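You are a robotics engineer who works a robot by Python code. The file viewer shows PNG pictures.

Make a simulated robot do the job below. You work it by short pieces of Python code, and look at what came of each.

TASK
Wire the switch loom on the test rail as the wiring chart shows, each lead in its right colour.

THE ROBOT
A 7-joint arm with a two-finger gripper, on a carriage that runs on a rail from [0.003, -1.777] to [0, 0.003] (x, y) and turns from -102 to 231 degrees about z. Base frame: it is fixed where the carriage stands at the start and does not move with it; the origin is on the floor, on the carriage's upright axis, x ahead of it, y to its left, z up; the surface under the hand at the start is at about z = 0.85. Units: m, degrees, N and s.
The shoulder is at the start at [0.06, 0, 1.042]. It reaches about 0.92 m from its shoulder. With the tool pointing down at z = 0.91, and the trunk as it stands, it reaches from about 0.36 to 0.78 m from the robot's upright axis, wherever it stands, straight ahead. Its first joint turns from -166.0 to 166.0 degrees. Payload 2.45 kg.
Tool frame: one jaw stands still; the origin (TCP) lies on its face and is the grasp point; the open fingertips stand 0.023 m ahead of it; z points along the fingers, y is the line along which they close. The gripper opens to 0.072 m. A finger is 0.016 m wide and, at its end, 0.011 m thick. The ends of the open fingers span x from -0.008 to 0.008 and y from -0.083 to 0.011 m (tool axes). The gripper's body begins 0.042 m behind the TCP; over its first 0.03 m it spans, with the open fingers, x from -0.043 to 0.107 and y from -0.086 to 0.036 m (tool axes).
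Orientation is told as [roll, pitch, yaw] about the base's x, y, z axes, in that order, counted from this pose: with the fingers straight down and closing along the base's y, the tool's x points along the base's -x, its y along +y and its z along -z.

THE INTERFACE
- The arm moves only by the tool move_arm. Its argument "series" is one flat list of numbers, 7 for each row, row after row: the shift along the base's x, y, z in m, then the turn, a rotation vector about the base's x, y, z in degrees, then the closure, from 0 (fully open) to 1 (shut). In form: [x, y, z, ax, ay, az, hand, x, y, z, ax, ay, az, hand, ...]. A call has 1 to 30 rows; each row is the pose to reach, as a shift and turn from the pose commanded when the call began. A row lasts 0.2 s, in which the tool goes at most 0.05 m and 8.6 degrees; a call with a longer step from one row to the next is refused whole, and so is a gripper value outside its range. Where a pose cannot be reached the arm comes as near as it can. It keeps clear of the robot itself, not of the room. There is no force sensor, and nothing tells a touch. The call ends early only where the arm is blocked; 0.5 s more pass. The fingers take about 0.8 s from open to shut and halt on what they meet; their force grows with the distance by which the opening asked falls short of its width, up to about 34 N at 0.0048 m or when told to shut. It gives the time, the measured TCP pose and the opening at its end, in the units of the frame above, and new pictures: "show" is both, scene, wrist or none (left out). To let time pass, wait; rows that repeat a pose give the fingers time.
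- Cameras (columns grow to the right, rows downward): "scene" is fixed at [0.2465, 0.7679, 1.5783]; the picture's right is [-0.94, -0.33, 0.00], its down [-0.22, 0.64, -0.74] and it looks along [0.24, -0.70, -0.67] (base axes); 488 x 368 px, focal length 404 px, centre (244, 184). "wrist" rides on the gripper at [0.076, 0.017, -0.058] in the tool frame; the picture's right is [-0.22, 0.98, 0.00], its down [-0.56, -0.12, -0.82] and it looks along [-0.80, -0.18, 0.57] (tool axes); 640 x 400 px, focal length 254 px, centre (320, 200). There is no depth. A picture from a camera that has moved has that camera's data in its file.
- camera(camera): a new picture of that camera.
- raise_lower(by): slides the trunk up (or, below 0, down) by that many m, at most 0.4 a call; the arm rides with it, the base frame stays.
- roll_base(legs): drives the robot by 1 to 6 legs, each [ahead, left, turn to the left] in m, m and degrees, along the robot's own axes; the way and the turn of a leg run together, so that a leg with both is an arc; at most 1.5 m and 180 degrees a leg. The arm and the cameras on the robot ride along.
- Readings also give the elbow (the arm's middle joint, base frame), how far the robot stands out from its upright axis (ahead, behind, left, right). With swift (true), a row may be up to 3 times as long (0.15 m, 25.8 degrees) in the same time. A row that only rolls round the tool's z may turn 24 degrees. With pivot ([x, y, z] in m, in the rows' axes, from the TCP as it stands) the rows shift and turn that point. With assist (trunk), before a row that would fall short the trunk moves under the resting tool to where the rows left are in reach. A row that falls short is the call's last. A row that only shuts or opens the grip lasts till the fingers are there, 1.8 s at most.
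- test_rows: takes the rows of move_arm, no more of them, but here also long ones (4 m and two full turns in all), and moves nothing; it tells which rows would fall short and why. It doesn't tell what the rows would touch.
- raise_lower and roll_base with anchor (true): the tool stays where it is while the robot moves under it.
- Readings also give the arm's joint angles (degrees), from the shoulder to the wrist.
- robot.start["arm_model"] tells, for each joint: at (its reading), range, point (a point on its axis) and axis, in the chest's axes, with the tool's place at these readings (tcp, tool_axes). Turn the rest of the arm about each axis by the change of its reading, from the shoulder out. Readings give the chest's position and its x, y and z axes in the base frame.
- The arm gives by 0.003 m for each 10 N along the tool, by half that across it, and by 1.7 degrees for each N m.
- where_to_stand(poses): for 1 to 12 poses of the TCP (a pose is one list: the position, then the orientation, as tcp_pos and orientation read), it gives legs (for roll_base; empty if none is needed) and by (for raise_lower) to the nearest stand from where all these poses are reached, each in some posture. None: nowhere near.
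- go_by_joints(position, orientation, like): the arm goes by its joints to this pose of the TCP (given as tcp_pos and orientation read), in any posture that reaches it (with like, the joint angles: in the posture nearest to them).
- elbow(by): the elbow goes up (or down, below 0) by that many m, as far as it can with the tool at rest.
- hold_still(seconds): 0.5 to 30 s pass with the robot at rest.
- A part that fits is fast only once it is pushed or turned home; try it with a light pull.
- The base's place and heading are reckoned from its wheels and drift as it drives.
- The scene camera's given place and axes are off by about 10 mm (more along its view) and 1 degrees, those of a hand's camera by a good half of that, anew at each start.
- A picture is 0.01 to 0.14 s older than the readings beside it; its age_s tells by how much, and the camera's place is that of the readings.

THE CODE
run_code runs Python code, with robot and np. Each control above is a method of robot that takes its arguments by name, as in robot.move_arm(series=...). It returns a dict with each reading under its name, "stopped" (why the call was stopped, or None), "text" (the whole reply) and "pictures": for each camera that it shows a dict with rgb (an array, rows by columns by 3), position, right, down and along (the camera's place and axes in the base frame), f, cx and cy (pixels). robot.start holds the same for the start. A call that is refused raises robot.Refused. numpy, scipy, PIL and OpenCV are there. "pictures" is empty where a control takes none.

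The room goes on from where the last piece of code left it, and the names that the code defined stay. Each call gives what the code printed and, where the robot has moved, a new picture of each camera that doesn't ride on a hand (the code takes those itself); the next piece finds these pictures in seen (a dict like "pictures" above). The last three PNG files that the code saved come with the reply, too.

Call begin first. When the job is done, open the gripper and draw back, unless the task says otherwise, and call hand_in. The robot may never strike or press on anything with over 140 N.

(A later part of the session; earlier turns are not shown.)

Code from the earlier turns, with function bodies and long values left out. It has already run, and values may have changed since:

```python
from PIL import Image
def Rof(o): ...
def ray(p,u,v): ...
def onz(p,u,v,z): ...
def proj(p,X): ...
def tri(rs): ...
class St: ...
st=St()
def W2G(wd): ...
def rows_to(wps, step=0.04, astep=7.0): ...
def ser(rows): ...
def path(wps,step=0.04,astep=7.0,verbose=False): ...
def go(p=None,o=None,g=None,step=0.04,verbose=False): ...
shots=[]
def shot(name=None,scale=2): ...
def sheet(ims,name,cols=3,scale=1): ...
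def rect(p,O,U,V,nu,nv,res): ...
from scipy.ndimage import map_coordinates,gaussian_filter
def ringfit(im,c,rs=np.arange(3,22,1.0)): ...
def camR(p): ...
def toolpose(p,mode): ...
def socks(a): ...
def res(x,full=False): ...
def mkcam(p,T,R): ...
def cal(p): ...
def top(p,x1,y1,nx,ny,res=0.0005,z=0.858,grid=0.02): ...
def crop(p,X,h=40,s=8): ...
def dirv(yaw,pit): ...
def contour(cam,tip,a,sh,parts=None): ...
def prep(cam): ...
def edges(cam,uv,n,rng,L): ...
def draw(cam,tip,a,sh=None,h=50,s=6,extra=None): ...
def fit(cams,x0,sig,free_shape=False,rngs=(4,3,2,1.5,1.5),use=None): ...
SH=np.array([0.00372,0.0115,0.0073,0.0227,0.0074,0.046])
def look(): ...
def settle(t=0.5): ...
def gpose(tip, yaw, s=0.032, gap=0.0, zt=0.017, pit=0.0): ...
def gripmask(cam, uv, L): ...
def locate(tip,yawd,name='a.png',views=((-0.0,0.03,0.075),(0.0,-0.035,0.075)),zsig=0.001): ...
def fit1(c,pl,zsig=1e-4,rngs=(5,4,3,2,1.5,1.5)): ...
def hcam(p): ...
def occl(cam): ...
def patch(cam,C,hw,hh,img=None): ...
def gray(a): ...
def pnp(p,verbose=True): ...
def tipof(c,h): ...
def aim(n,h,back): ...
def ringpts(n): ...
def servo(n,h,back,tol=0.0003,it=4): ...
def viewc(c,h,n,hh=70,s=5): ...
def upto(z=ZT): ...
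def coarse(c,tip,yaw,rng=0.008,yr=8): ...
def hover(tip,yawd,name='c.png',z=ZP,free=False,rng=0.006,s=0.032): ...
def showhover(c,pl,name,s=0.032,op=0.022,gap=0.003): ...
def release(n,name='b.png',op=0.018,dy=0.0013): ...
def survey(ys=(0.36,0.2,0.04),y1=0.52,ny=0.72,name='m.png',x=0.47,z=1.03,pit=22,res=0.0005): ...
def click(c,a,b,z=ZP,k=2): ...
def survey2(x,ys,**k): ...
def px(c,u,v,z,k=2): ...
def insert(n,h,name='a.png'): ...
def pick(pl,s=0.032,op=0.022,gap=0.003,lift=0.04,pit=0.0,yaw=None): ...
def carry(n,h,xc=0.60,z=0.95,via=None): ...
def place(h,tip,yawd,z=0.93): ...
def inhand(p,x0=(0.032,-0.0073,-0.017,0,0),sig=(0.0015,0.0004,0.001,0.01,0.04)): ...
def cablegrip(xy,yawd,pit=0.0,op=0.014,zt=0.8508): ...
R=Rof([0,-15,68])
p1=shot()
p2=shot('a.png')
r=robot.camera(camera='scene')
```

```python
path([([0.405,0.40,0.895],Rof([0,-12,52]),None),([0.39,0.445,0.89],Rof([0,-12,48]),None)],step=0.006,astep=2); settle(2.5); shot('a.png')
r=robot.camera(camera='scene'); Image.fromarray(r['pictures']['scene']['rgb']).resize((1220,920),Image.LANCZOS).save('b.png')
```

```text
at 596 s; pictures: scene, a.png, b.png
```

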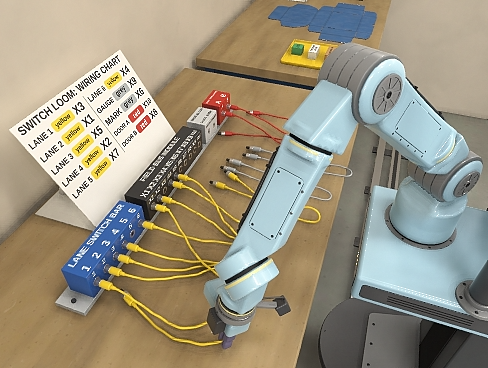

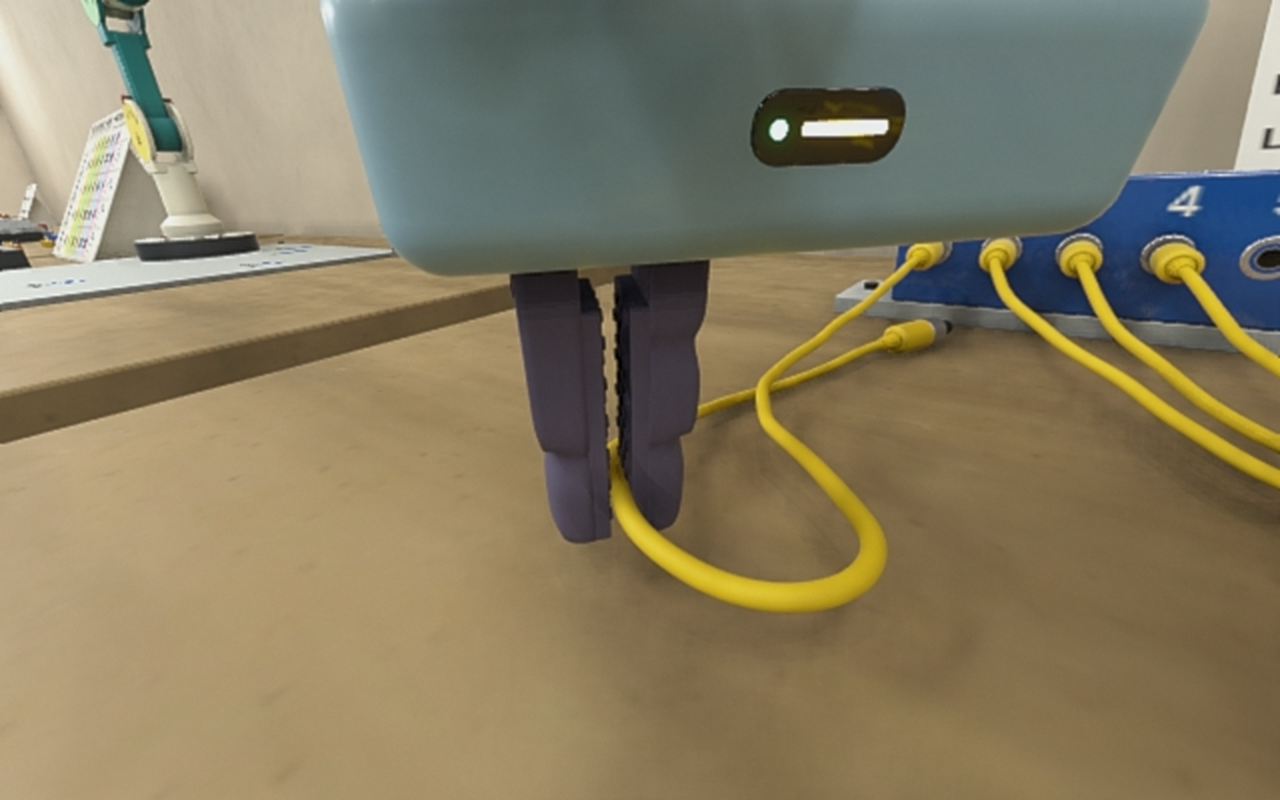

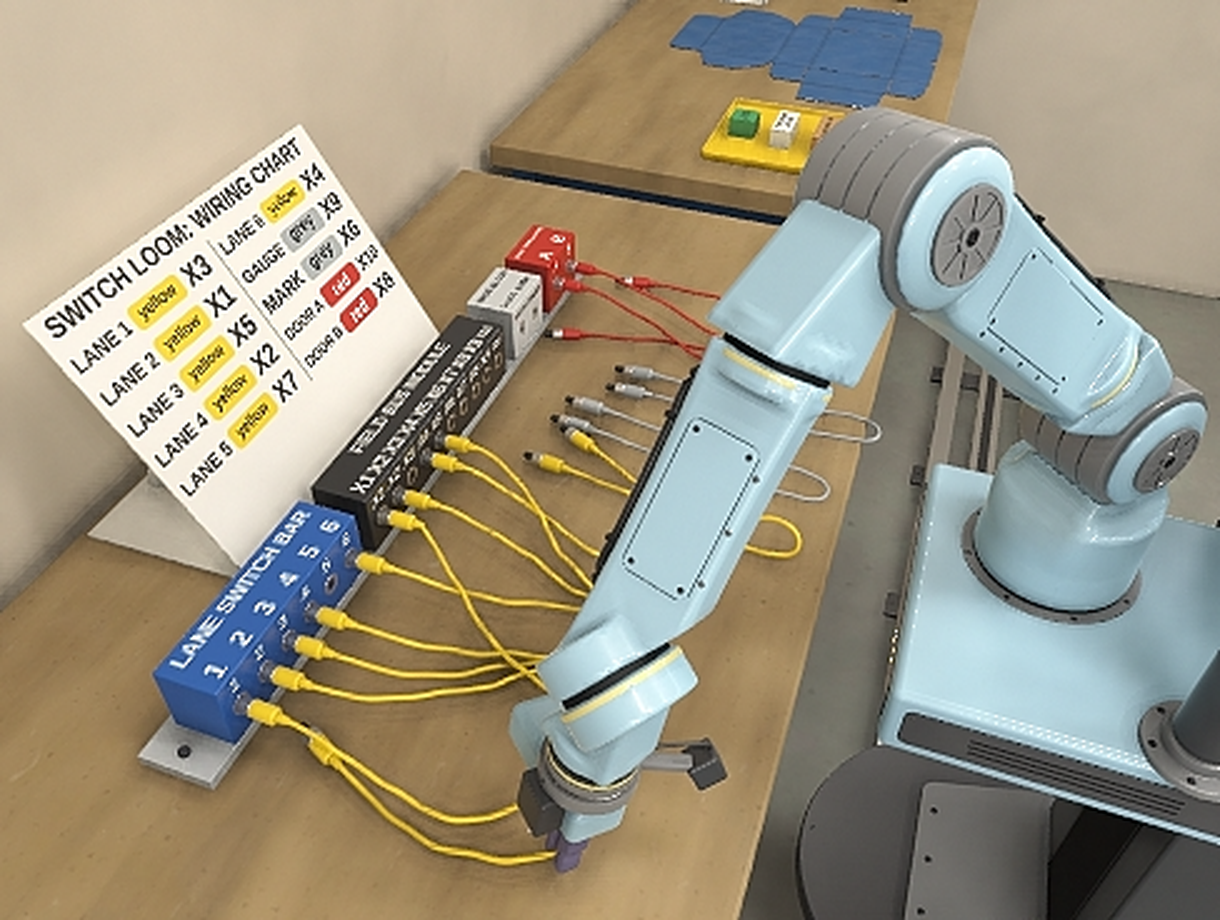

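```python
go(st.p+[0,0,-0.012],step=0.005); go(g=W2G(0.014)); go(st.p+st.R@np.array([0,0.003,0])); go(st.p+[0,0,0.07],step=0.012)
go([0.44,0.50,1.0],[0,10,0],W2G(0.072)); settle(3); ca=look()
go([0.52,0.47,0.97],[0,0,0]); settle(1); cb=look(); st.hc=cb
sheet([c['rgb'][::-1,::-1] for c in (ca,cb)],'a.png',2,1.4)
sheet([top(c,0.70,0.60,0.36,0.26) for c in (ca,cb)],'b.png',2)
```

```text
at 607 s; pictures: scene, a.png, b.png
```

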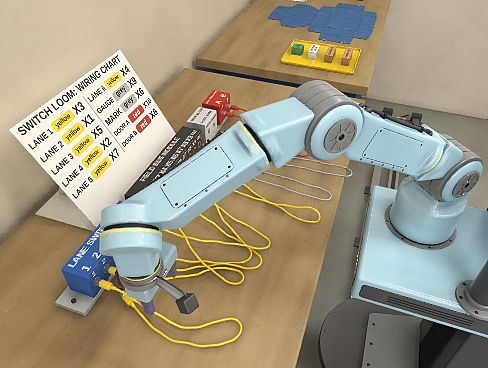

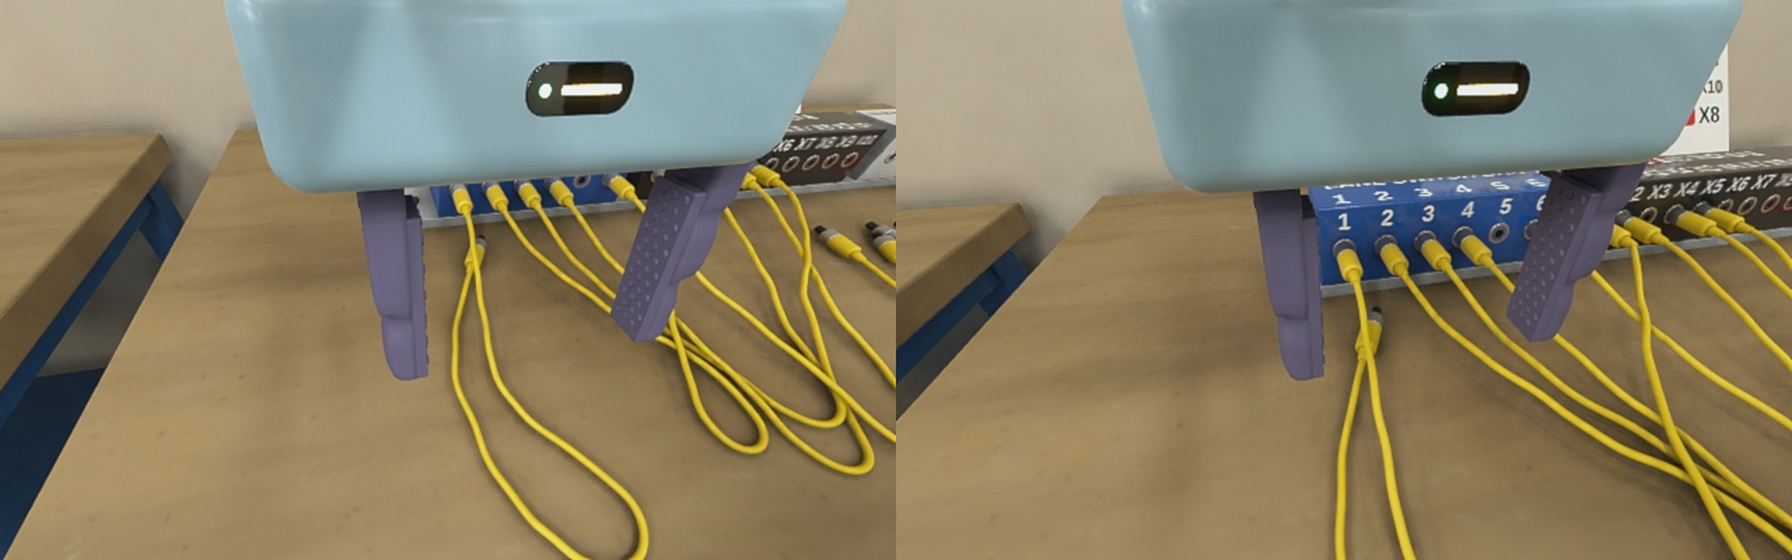

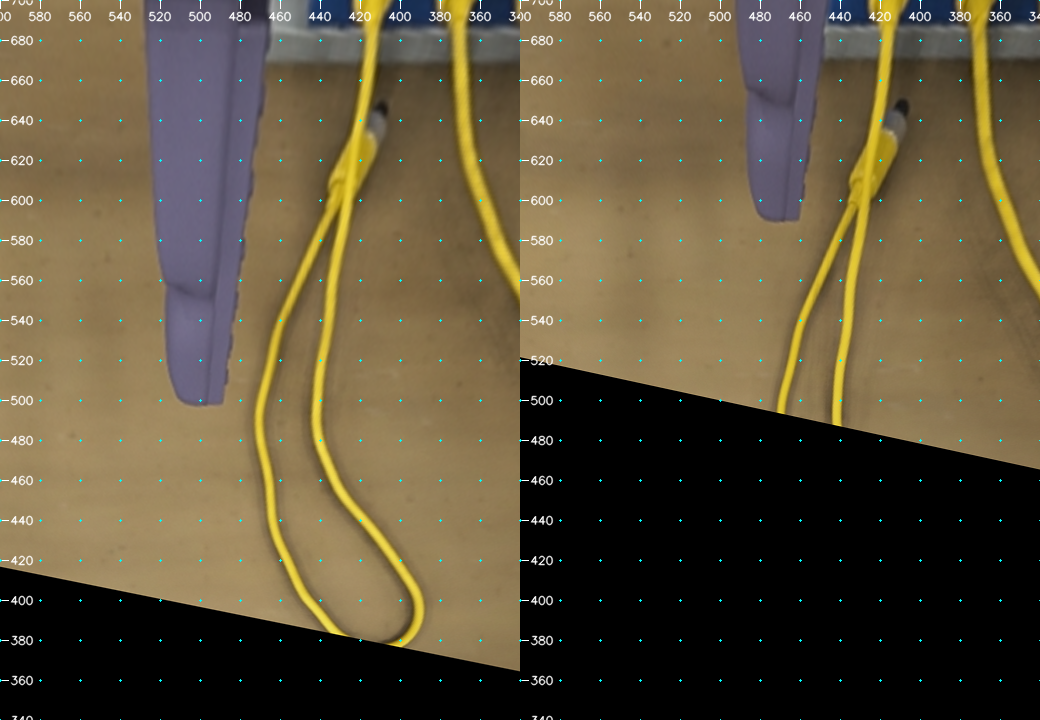

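```python
upto(); cablegrip([0.532,0.4625],-15,op=0.012,zt=0.8510); shot('a.png')
go(st.p+[0,0,0.002],step=0.004)
path([([0.522,0.505,0.877],Rof([0,0,0]),None)],step=0.005,astep=2); settle(2); shot('b.png'); print(st.last['grip_width'])
```

```text
dz -0.0007000000000000339
w 0.0037
0.0037
at 617 s; pictures: scene, a.png, b.png
```

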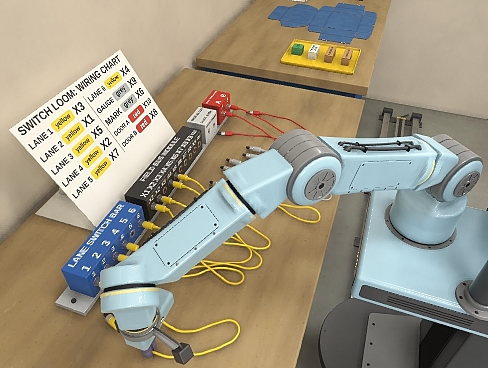

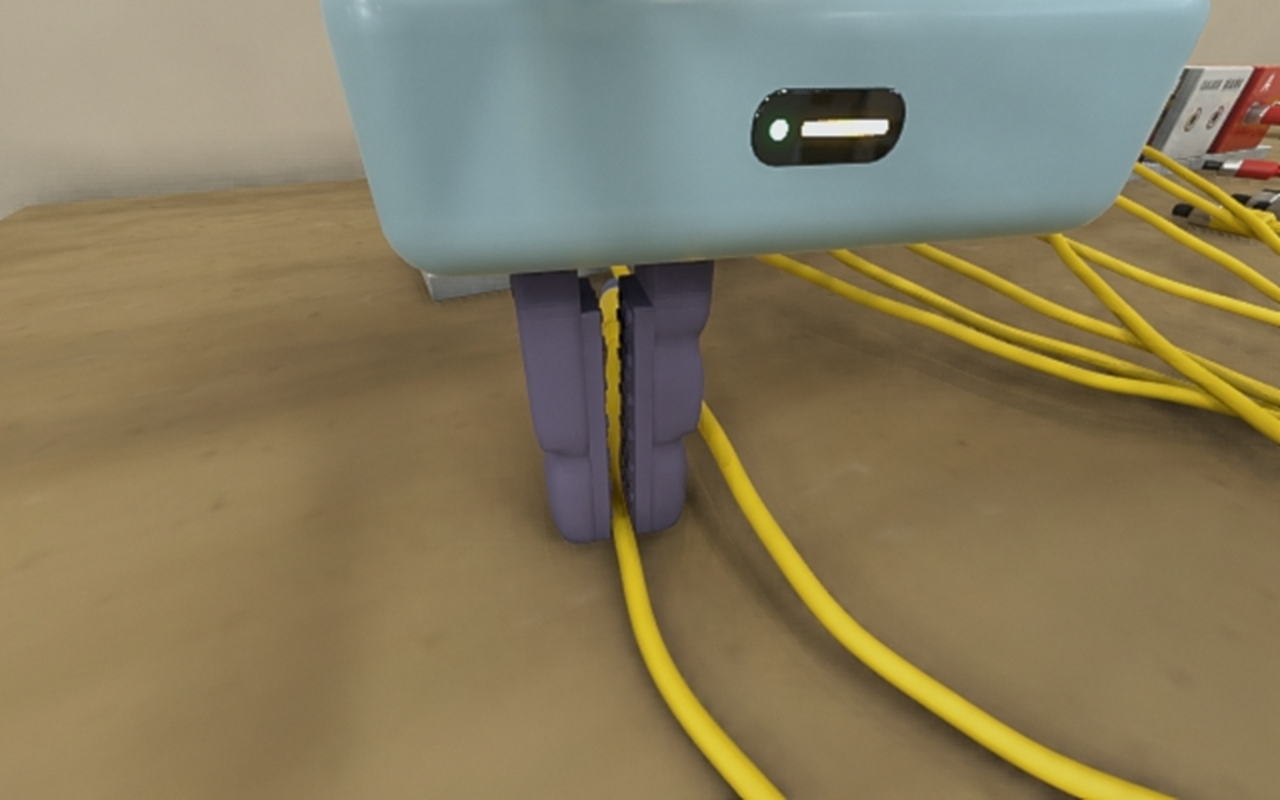

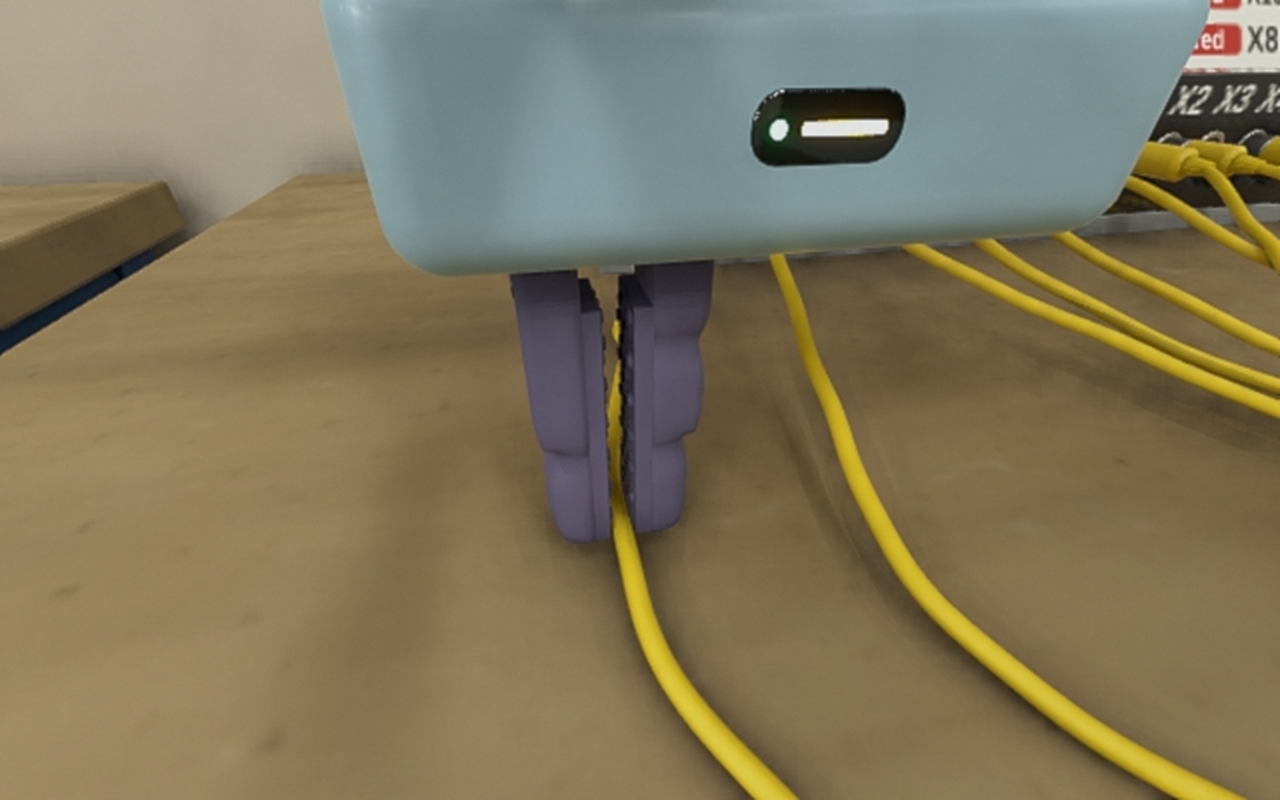

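```python
go(g=W2G(0.012)); go(st.p+[0,0.002,0]); go(st.p+[0,0,0.06],step=0.012)
go([0.53,0.51,0.95],[0,-3,-5],W2G(0.06)); settle(3); st.hc=look(); Image.fromarray(st.hc['rgb'][::-1,::-1]).resize((1280,800)).save('c.png')
```

```text
at 623 s; pictures: scene, c.png
```

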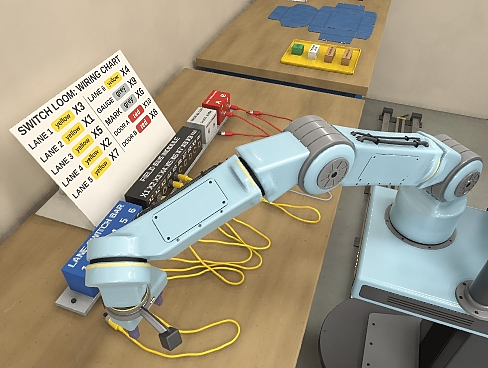

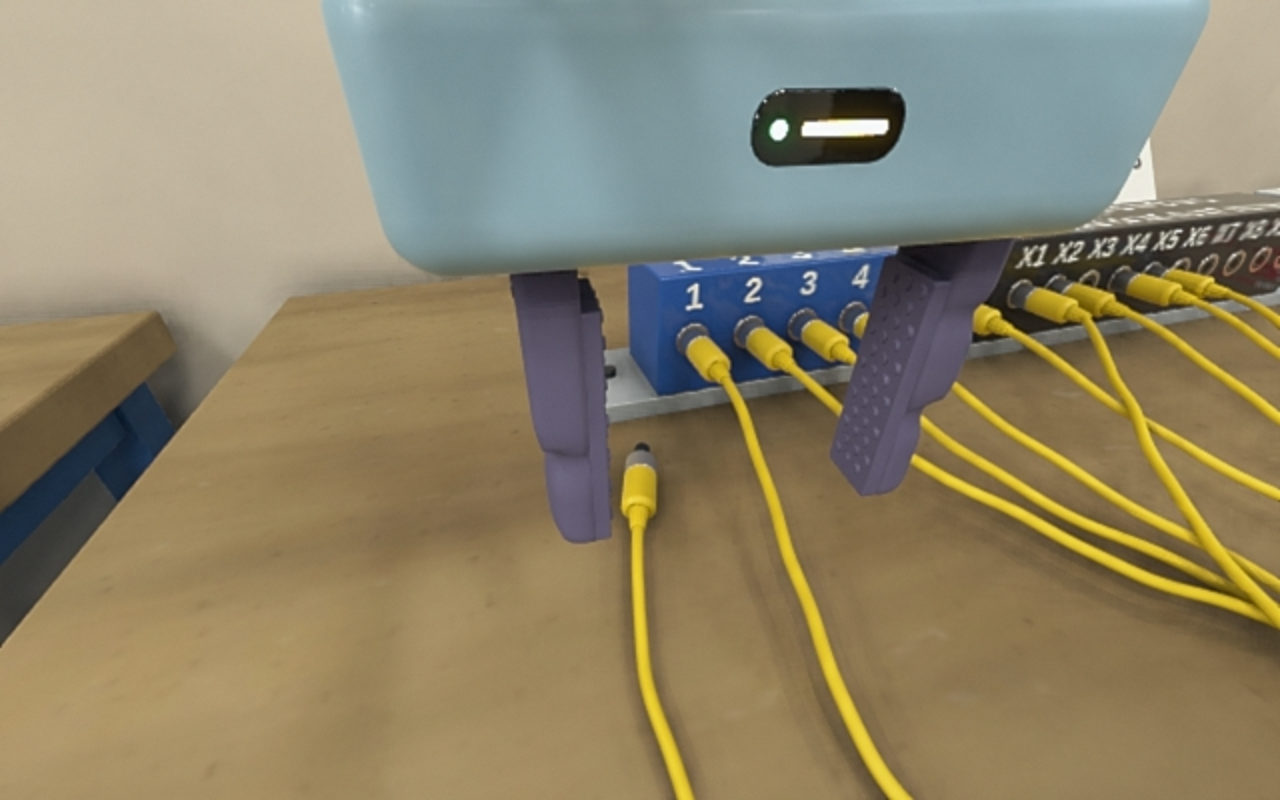

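```python
pl=click(st.hc,(642,448),(637,530)); print(pl,np.degrees(pl[3]))
go([0.575,0.50,0.935],[0,-8,-10],W2G(0.04)); settle(); st.hc=pnp(shot())
pl=coarse(st.hc,pl[:3],pl[3],0.005); pl,e=fit1(st.hc,pl); print(pl,np.degrees(pl[3]),e); showhover(st.hc,pl,'c.png')
for pit,yw in [(-10,-8),(-13,-8),(-13,np.degrees(pl[3]))]:
    T,R=gpose(pl[:3],np.radians(yw),gap=0.006,pit=pit); print(pit,yw,T,robot.test_rows(series=ser([(T+[0,0,0.05],R,0.7),(T,R,0.7)]))['text'][:120])
```

```text
[ 0.6422  0.4692  0.8578 -0.3343  0.    ] -19.151345779311107
pnp n=2 rms 0.06 shift [-0.14 -0.08  0.02] | [ 0.6432  0.468   0.8578 -0.3361 -0.0005] -19.25455205910863 0.5644280158325508
-10 -8 [0.6104 0.4862 0.8746] every row is in reach
-13 -8 [0.6096 0.4864 0.8744] every row is in reach
-13 -19.25455205910863 [0.6138 0.4926 0.8744] every row is in reach
at 625 s; pictures: scene, c.png
```

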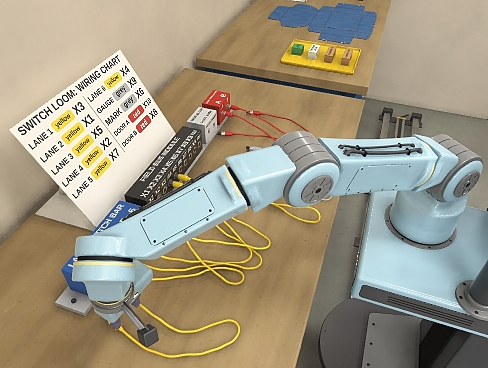

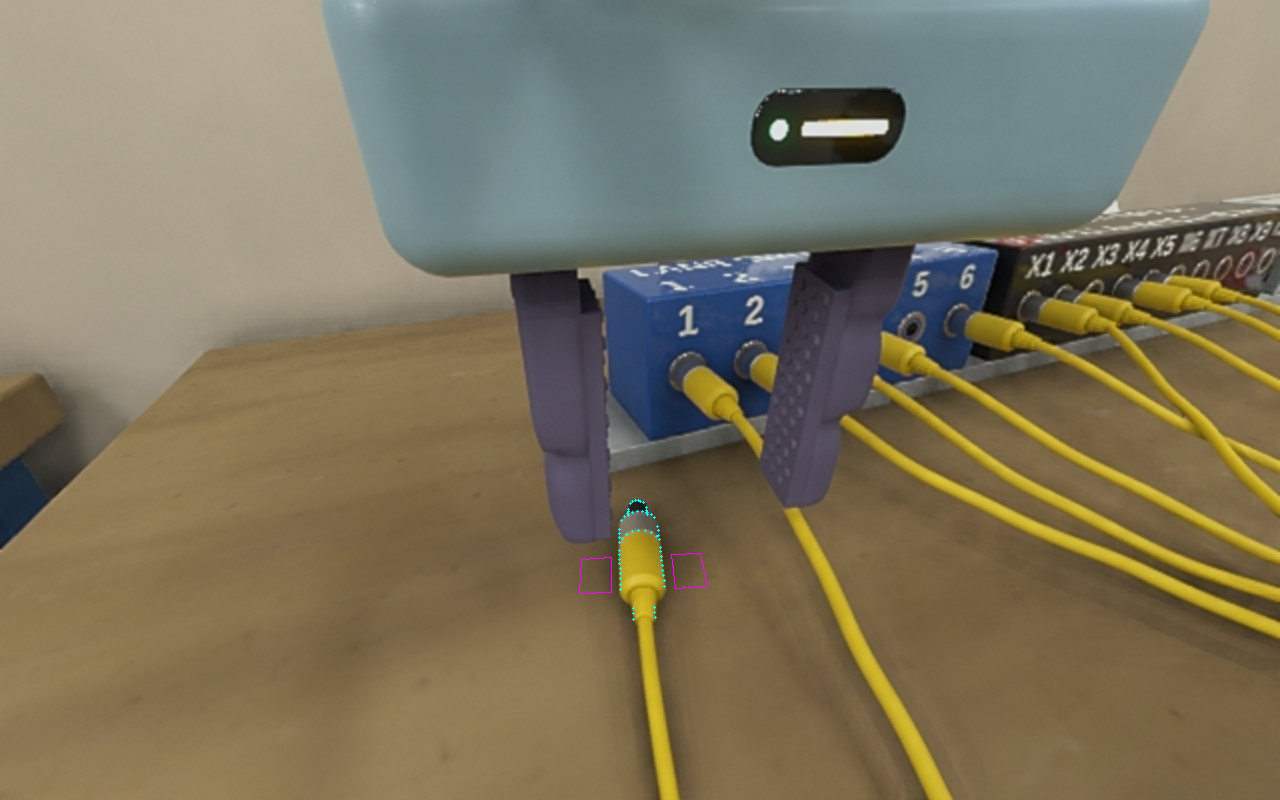

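```python
h=pick(pl,op=0.024,gap=0.0045,pit=-10,yaw=-11,lift=0.03)
h=carry('X3',h,z=0.96,via=[(0.54,0.47,0,1.05),(0.54,0.36,0,1.08),(0.56,0.22,0,1.04),(0.60,0.145,0,0.97)])
Image.fromarray(st.him).save('a.png'); shot('b.png')
```

```text
down err [ 0.4619  0.0101 -0.8574]
grip 0.0134
in hand [ 30.8321  -7.3411 -23.9771] [ -0.0195 -11.4338] err 0.73
in hand [ 30.8101  -7.373  -23.8511] [ -0.0203 -11.1648] err 1.12
at 641 s; pictures: scene, a.png, b.png
```

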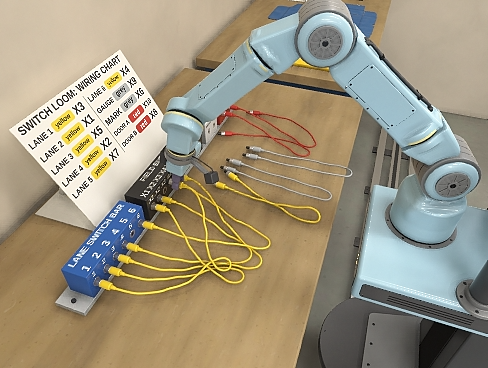

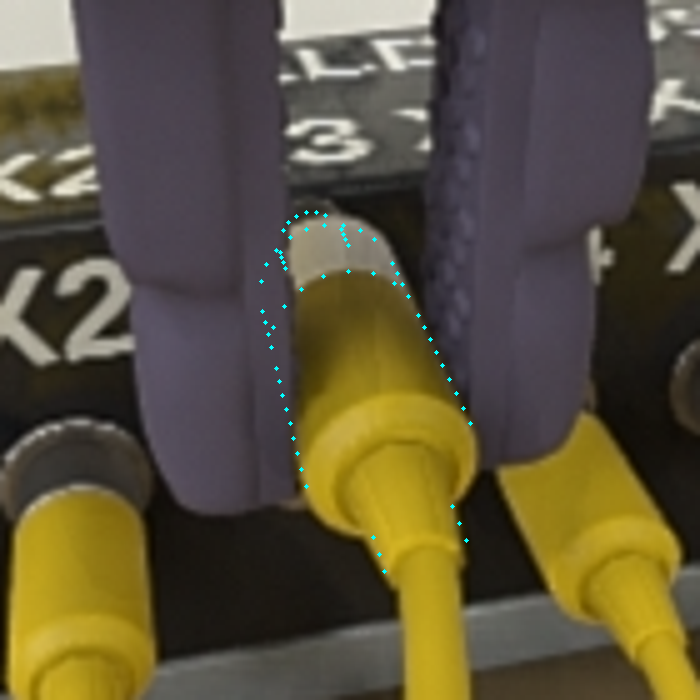

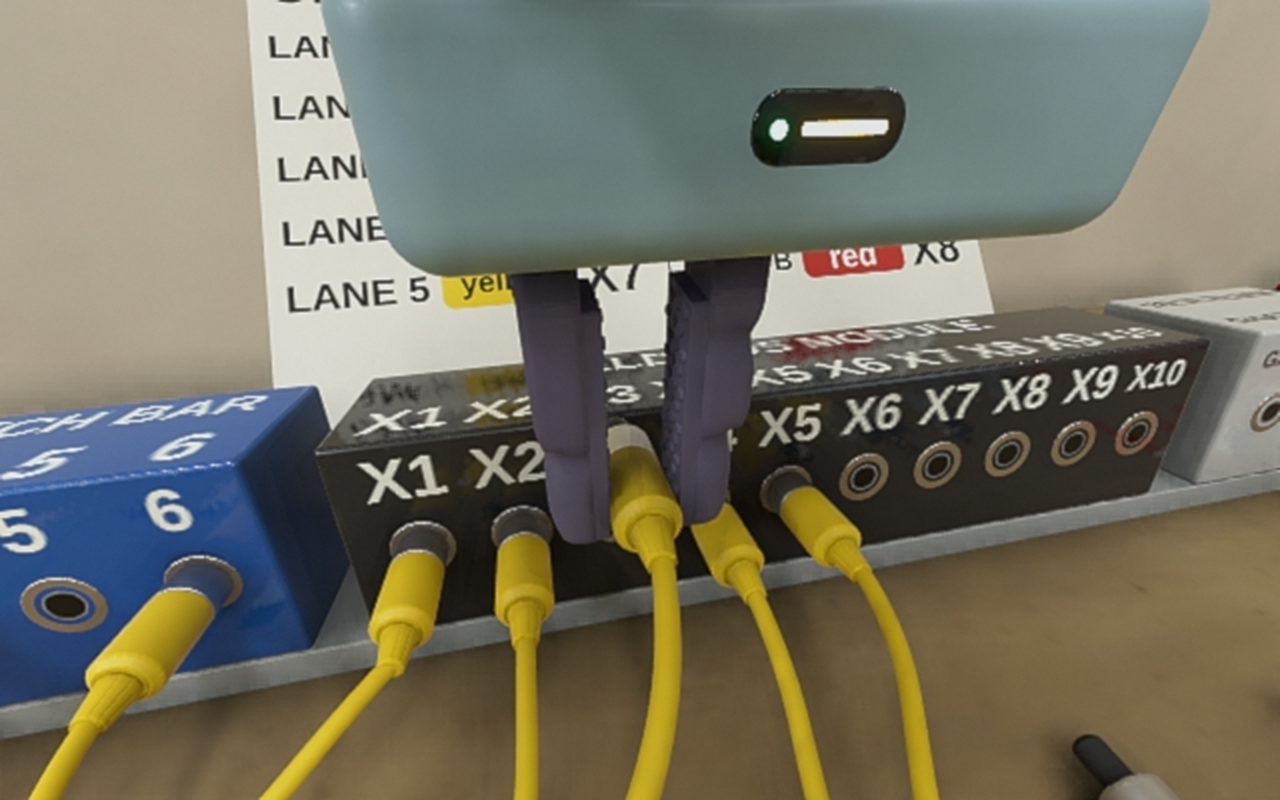

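```python
def inhand(p,x0=(0.032,-0.0073,-0.017,0,0),sig=(0.0015,0.0004,0.001,0.01,0.04)):
    x0=np.array(x0,float); x0[1]=-0.00735; x0[3]=0; sig=list(sig); sig[1]=0.00004; sig[3]=0.001; sig[2]=0.0015; sig[4]=0.06
    c=hcam(p); res=[]
    for dp in [-2,0,2,4]:
        xi=x0.copy(); xi[4]+=np.radians(dp); xi[2]+=0.03*np.radians(dp)
        x,e=fit([c],xi,sig,rngs=(3,2,1.5,1.2),use=lambda c,uv,L:gripmask(c,uv,L)*np.where(L<2,0.5,1)*np.where(L==3,1.5,1)*(L!=6))
        uv,n,L=contour(c,x[:3],dirv(*x[3:5]),SH); F=prep(c)
        sm=lambda q:np.stack([map_coordinates(F[...,k],[q[:,1]-.5,q[:,0]-.5],order=1) for k in range(3)],-1)
        g=np.minimum(np.linalg.norm(sm(uv+n)-sm(uv-n),axis=1),60)*gripmask(c,uv,L)*np.array([.5,.5,1,1.5,1.5,1,0])[L]
        res.append((g.mean(),e,x))
    print(' cands',[(round(r[0],1),round(r[2][2]*1000,2),round(np.degrees(r[2][4]),1)) for r in res])
    _,e,x=max(res,key=lambda r:r[0])
    print('in hand',x[:3]*1000,np.degrees(x[3:5]),'err %.2f'%e)
    return x[:5],draw(c,x[:3],dirv(*x[3:5]),h=70,s=5)
h2,st.him=inhand(shots[-1],x0=(0.0311,0,h[2],0,h[4]),sig=(0.00015,0,0,0,0)); Image.fromarray(st.him).save('a.png')
```

```text
cands [(np.float64(34.7), np.float64(-21.53), np.float64(-6.9)), (np.float64(34.8), np.float64(-21.49), np.float64(-6.8)), (np.float64(34.8), np.float64(-21.44), np.float64(-6.7)), (np.float64(34.9), np.float64(-21.39), np.float64(-6.6))]
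in hand [ 31.0719  -7.3687 -21.3931] [ 0.0095 -6.5785] err 0.58
at 641 s; pictures: a.png
```

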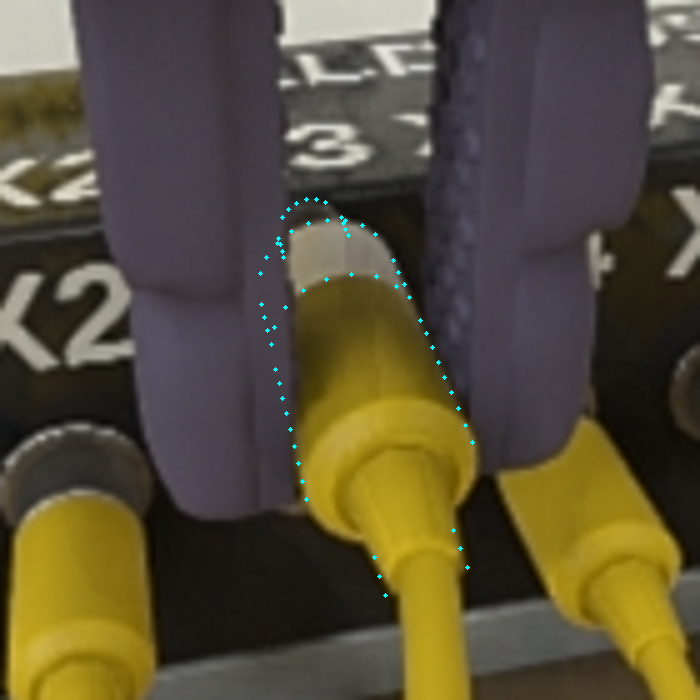

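```python
h=h2; h[2]-=0.0002
insert('X3',h); release('X3',op=0.0175,dy=0.0012)
go([0.5,0.05,1.0]); pl=hover([0.604,0.028],-6,rng=0.005)
```

```text
pnp n=12 rms 0.17 shift [-0.05  0.16 -0.56] | err [0.95 0.53 0.24]
 d -1.5 tip [-2.42  0.33 -0.33] lag [ 1.42 -0.01  0.57] [0.0, -6.6, 0.0] 0.0134
 d 4.8 tip [ 3.74 -0.08  0.53] lag [ 1.49  0.2  -0.24] [0.0, -6.5, -0.2] 0.0134
 d 14.9 tip [10.82 -0.1   0.42] lag [ 4.44  0.07 -0.06] [0.0, -6.4, -0.3] 0.0134
 d 15.9 tip [10.82 -0.07  0.41] lag [ 5.37 -0.05 -0.14] [0.0, -6.2, -0.4] 0.0134
 d 9.3 tip [10.77 -0.06  0.46] lag [-0.91  0.13  0.18] [-0.1, -6.9, 0.0] 0.0134
seated X3 [11.76 -0.06  0.33] [-0.3587 -1.5326] 0.62
plug [603.7647  29.6902 857.8212] [-6.6335 -0.0415] err 0.54
at 658 s; pictures: scene, a.png, b.png, c.png
```

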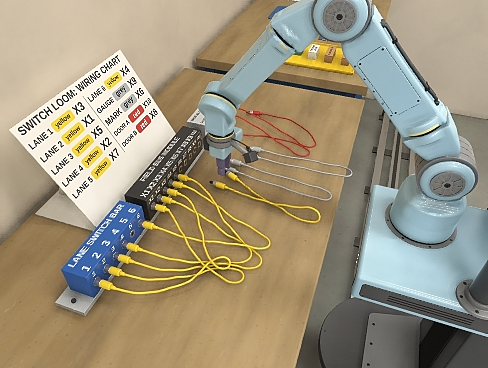

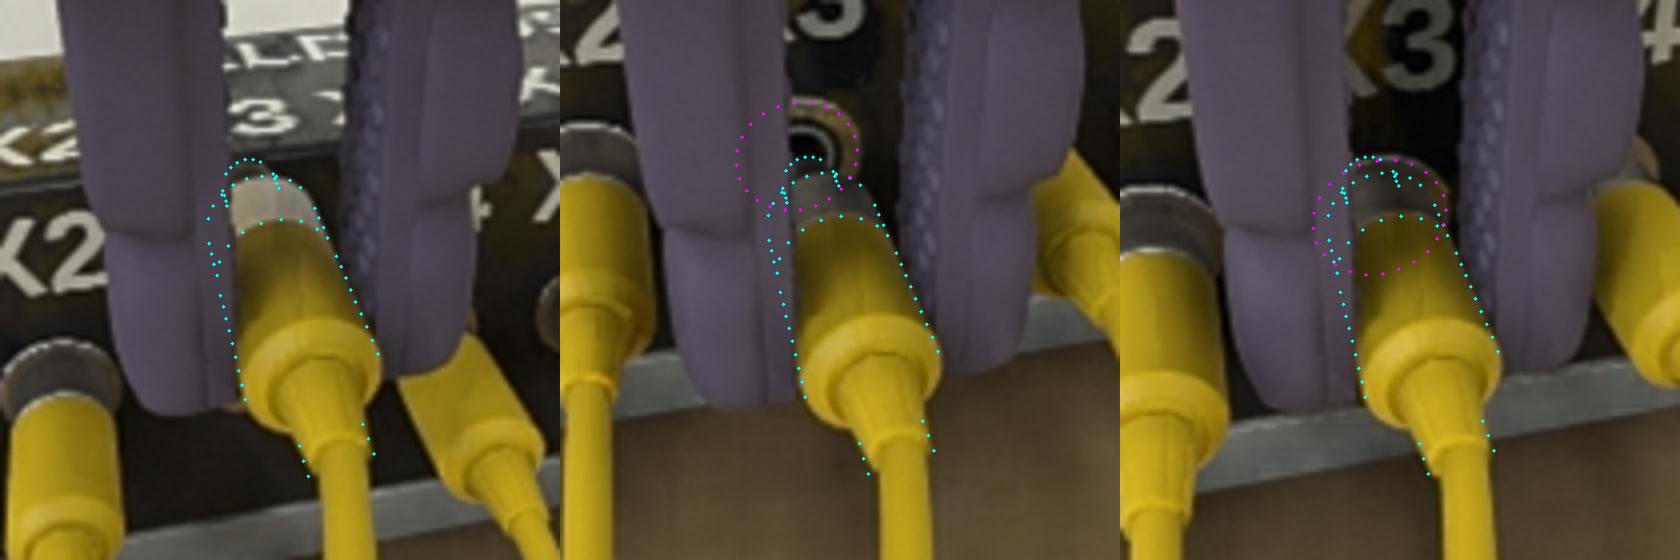

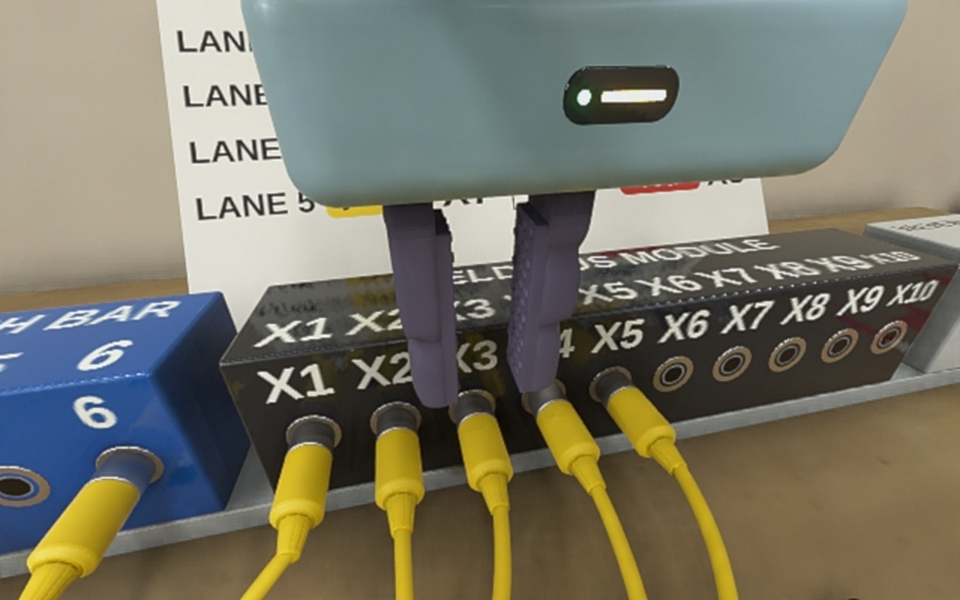

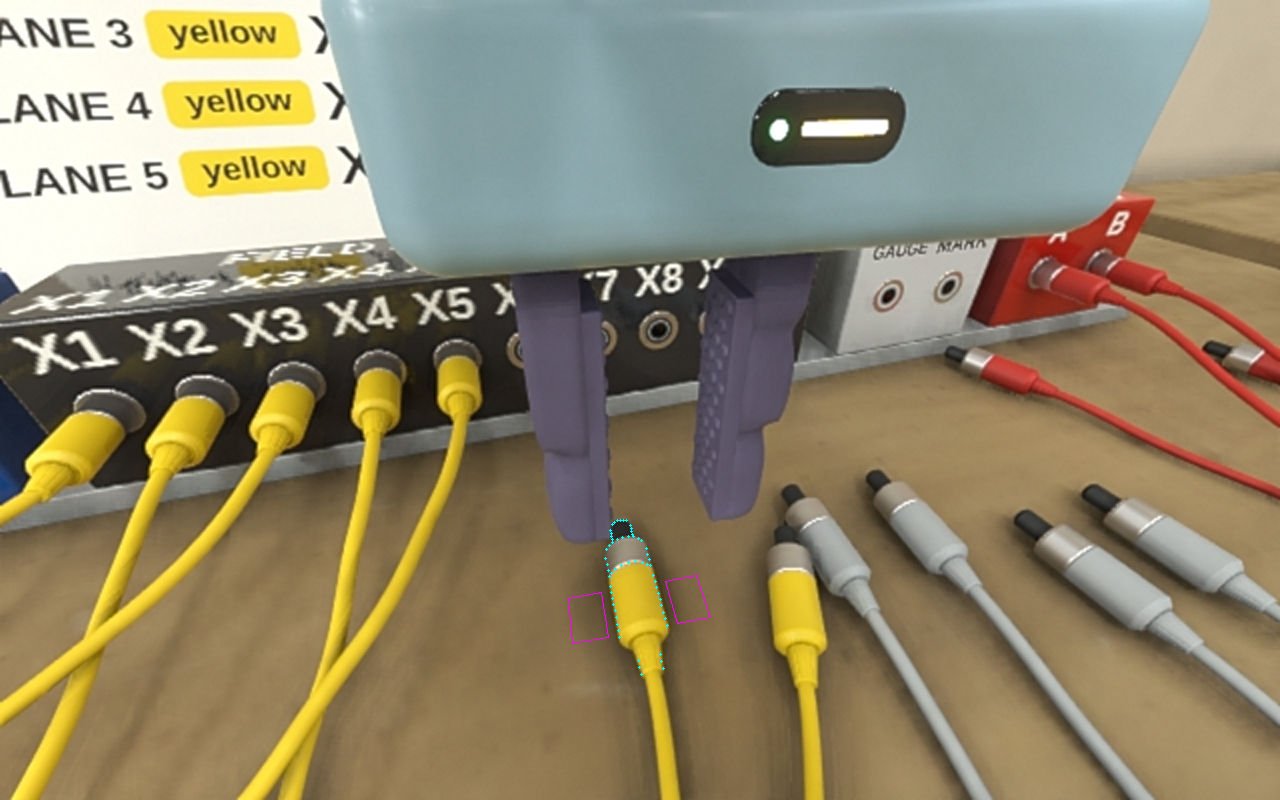

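```python
h=pick(pl,lift=0.03)
h=carry('L5',h,z=0.965,via=[(0.585,0.08,0),(0.60,0.20,0),(0.61,0.30,0)])
insert('L5',h); release('L5')
go([0.5,0.2,1.0]); survey(ys=(0.2,0.04,-0.14),y1=0.34,ny=0.74,x=0.47)
```

```text
down err [-0.1262  1.7682 -0.0212]
grip 0.0139
 cands [(np.float64(22.1), np.float64(-16.58), np.float64(0.4)), (np.float64(22.2), np.float64(-16.5), np.float64(0.6)), (np.float64(22.7), np.float64(-16.44), np.float64(0.7)), (np.float64(22.7), np.float64(-16.37), np.float64(0.9))]
in hand [ 31.8179  -7.3458 -16.367 ] [0.0057 0.8545] err 0.47
 cands [(np.float64(27.1), np.float64(-16.3), np.float64(0.7)), (np.float64(27.2), np.float64(-16.21), np.float64(1.0)), (np.float64(27.3), np.float64(-16.13), np.float64(1.2)), (np.float64(27.4), np.float64(-16.06), np.float64(1.4))]
in hand [ 31.7424  -7.3638 -16.0561] [0.0098 1.4238] err 0.46
pnp n=6 rms 0.09 shift [ 0.26 -0.21  0.04] | err [-0.1  -0.83 -1.03]
 d -1.5 tip [-1.7  -0.92 -0.41] lag [ 0.22  0.33 -0.17] [-0.1, 1.2, 0.1] 0.0139
 d 4.8 tip [ 3.99 -0.18  0.06] lag [ 0.84 -0.08 -0.37] [-0.2, 1.1, 0.0] 0.0139
 d 15.3 tip [11.54 -0.02  0.05] lag [ 3.59 -0.29 -0.44] [-0.3, 1.6, -0.3] 0.0139
 d 16.3 tip [11.52 -0.02  0.04] lag [ 4.58 -0.29 -0.47] [-0.3, 1.7, -0.3] 0.0139
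 d 10.5 tip [11.39 -0.09  0.15] lag [-0.84  0.08 -0.3 ] [-0.1, 1.1, 0.2] 0.0139
seated L5 [11.8   0.    0.25] [ 0.0523 -1.0589] 0.48
at 691 s; pictures: scene, a.png, b.png, m.png
```

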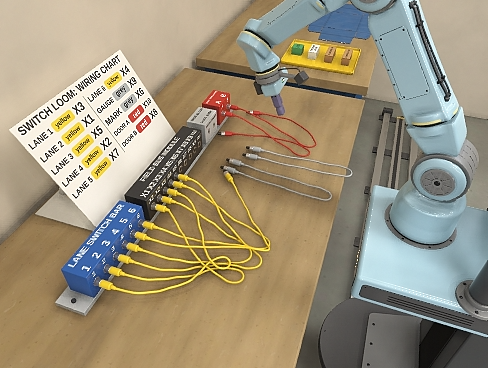

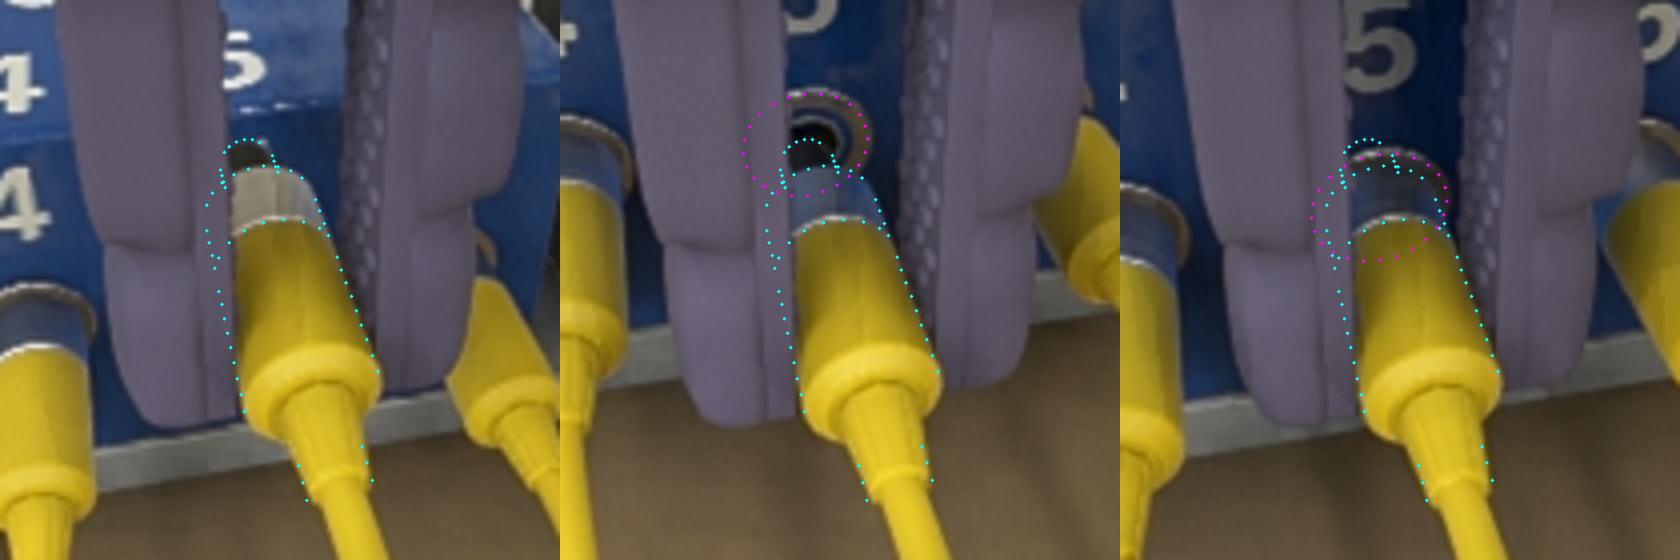

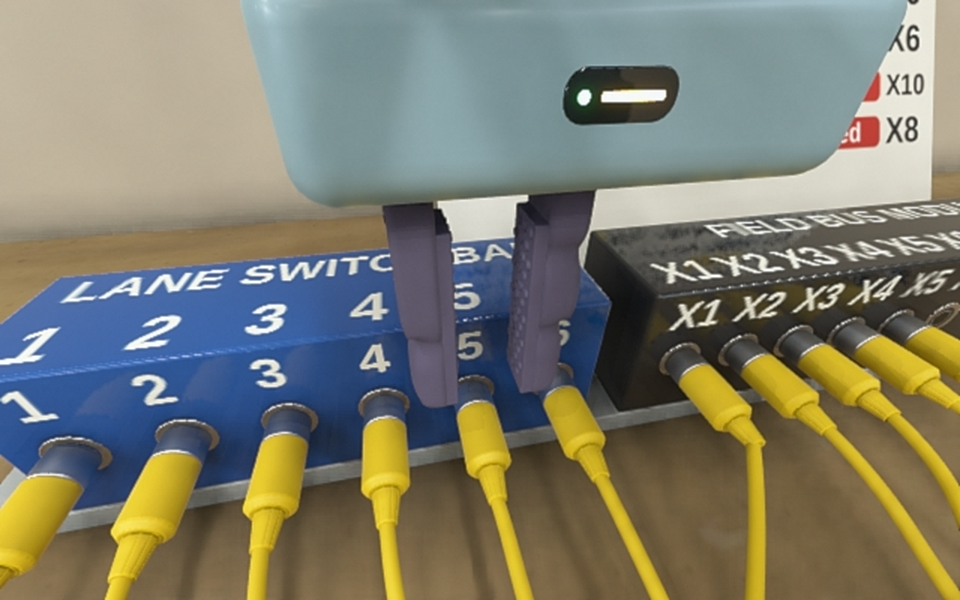

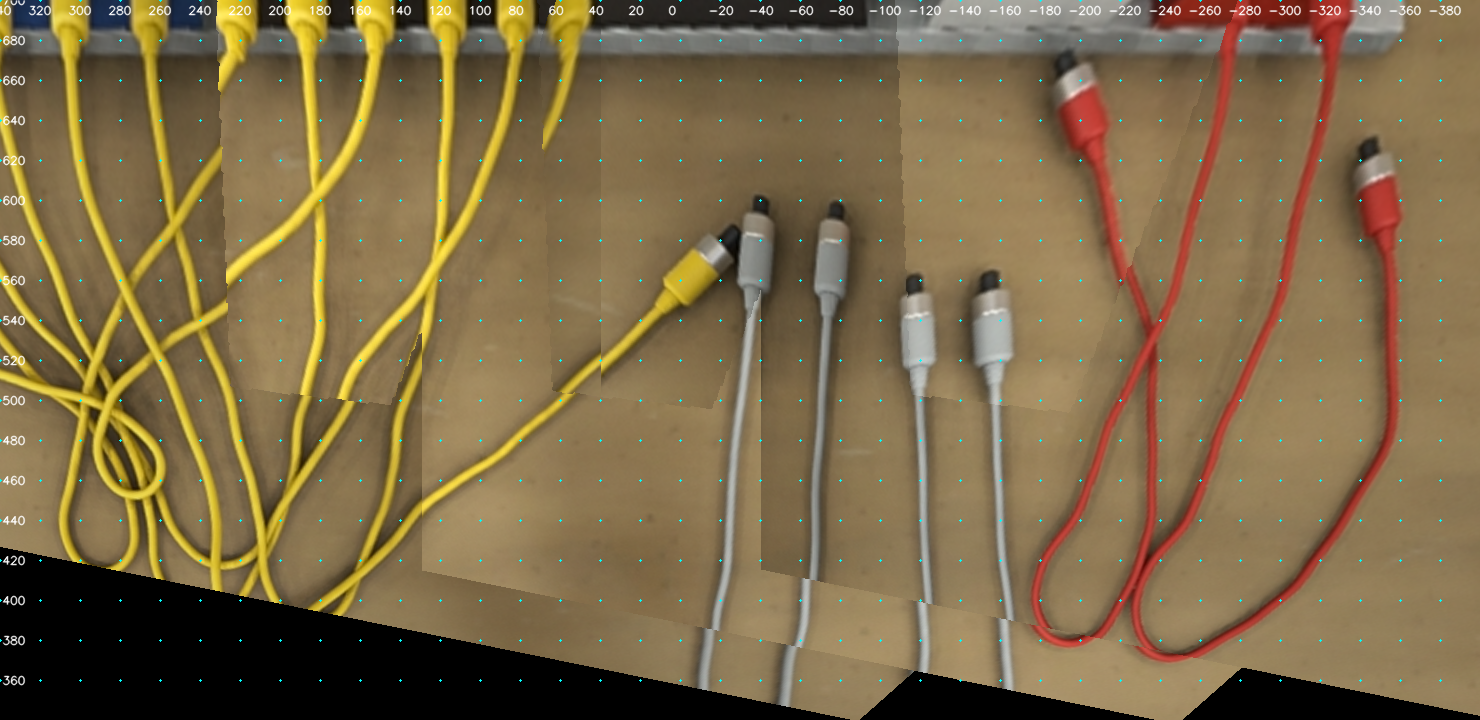

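```python
go([0.52,0.0,1.0],[0,0,-20]); pl=hover([0.584,-0.028],-42,rng=0.004,s=0.033)
```

```text
plug [585.1136 -28.7247 857.8187] [-44.7928  -0.0179] err 0.59
at 696 s; pictures: scene, c.png
```

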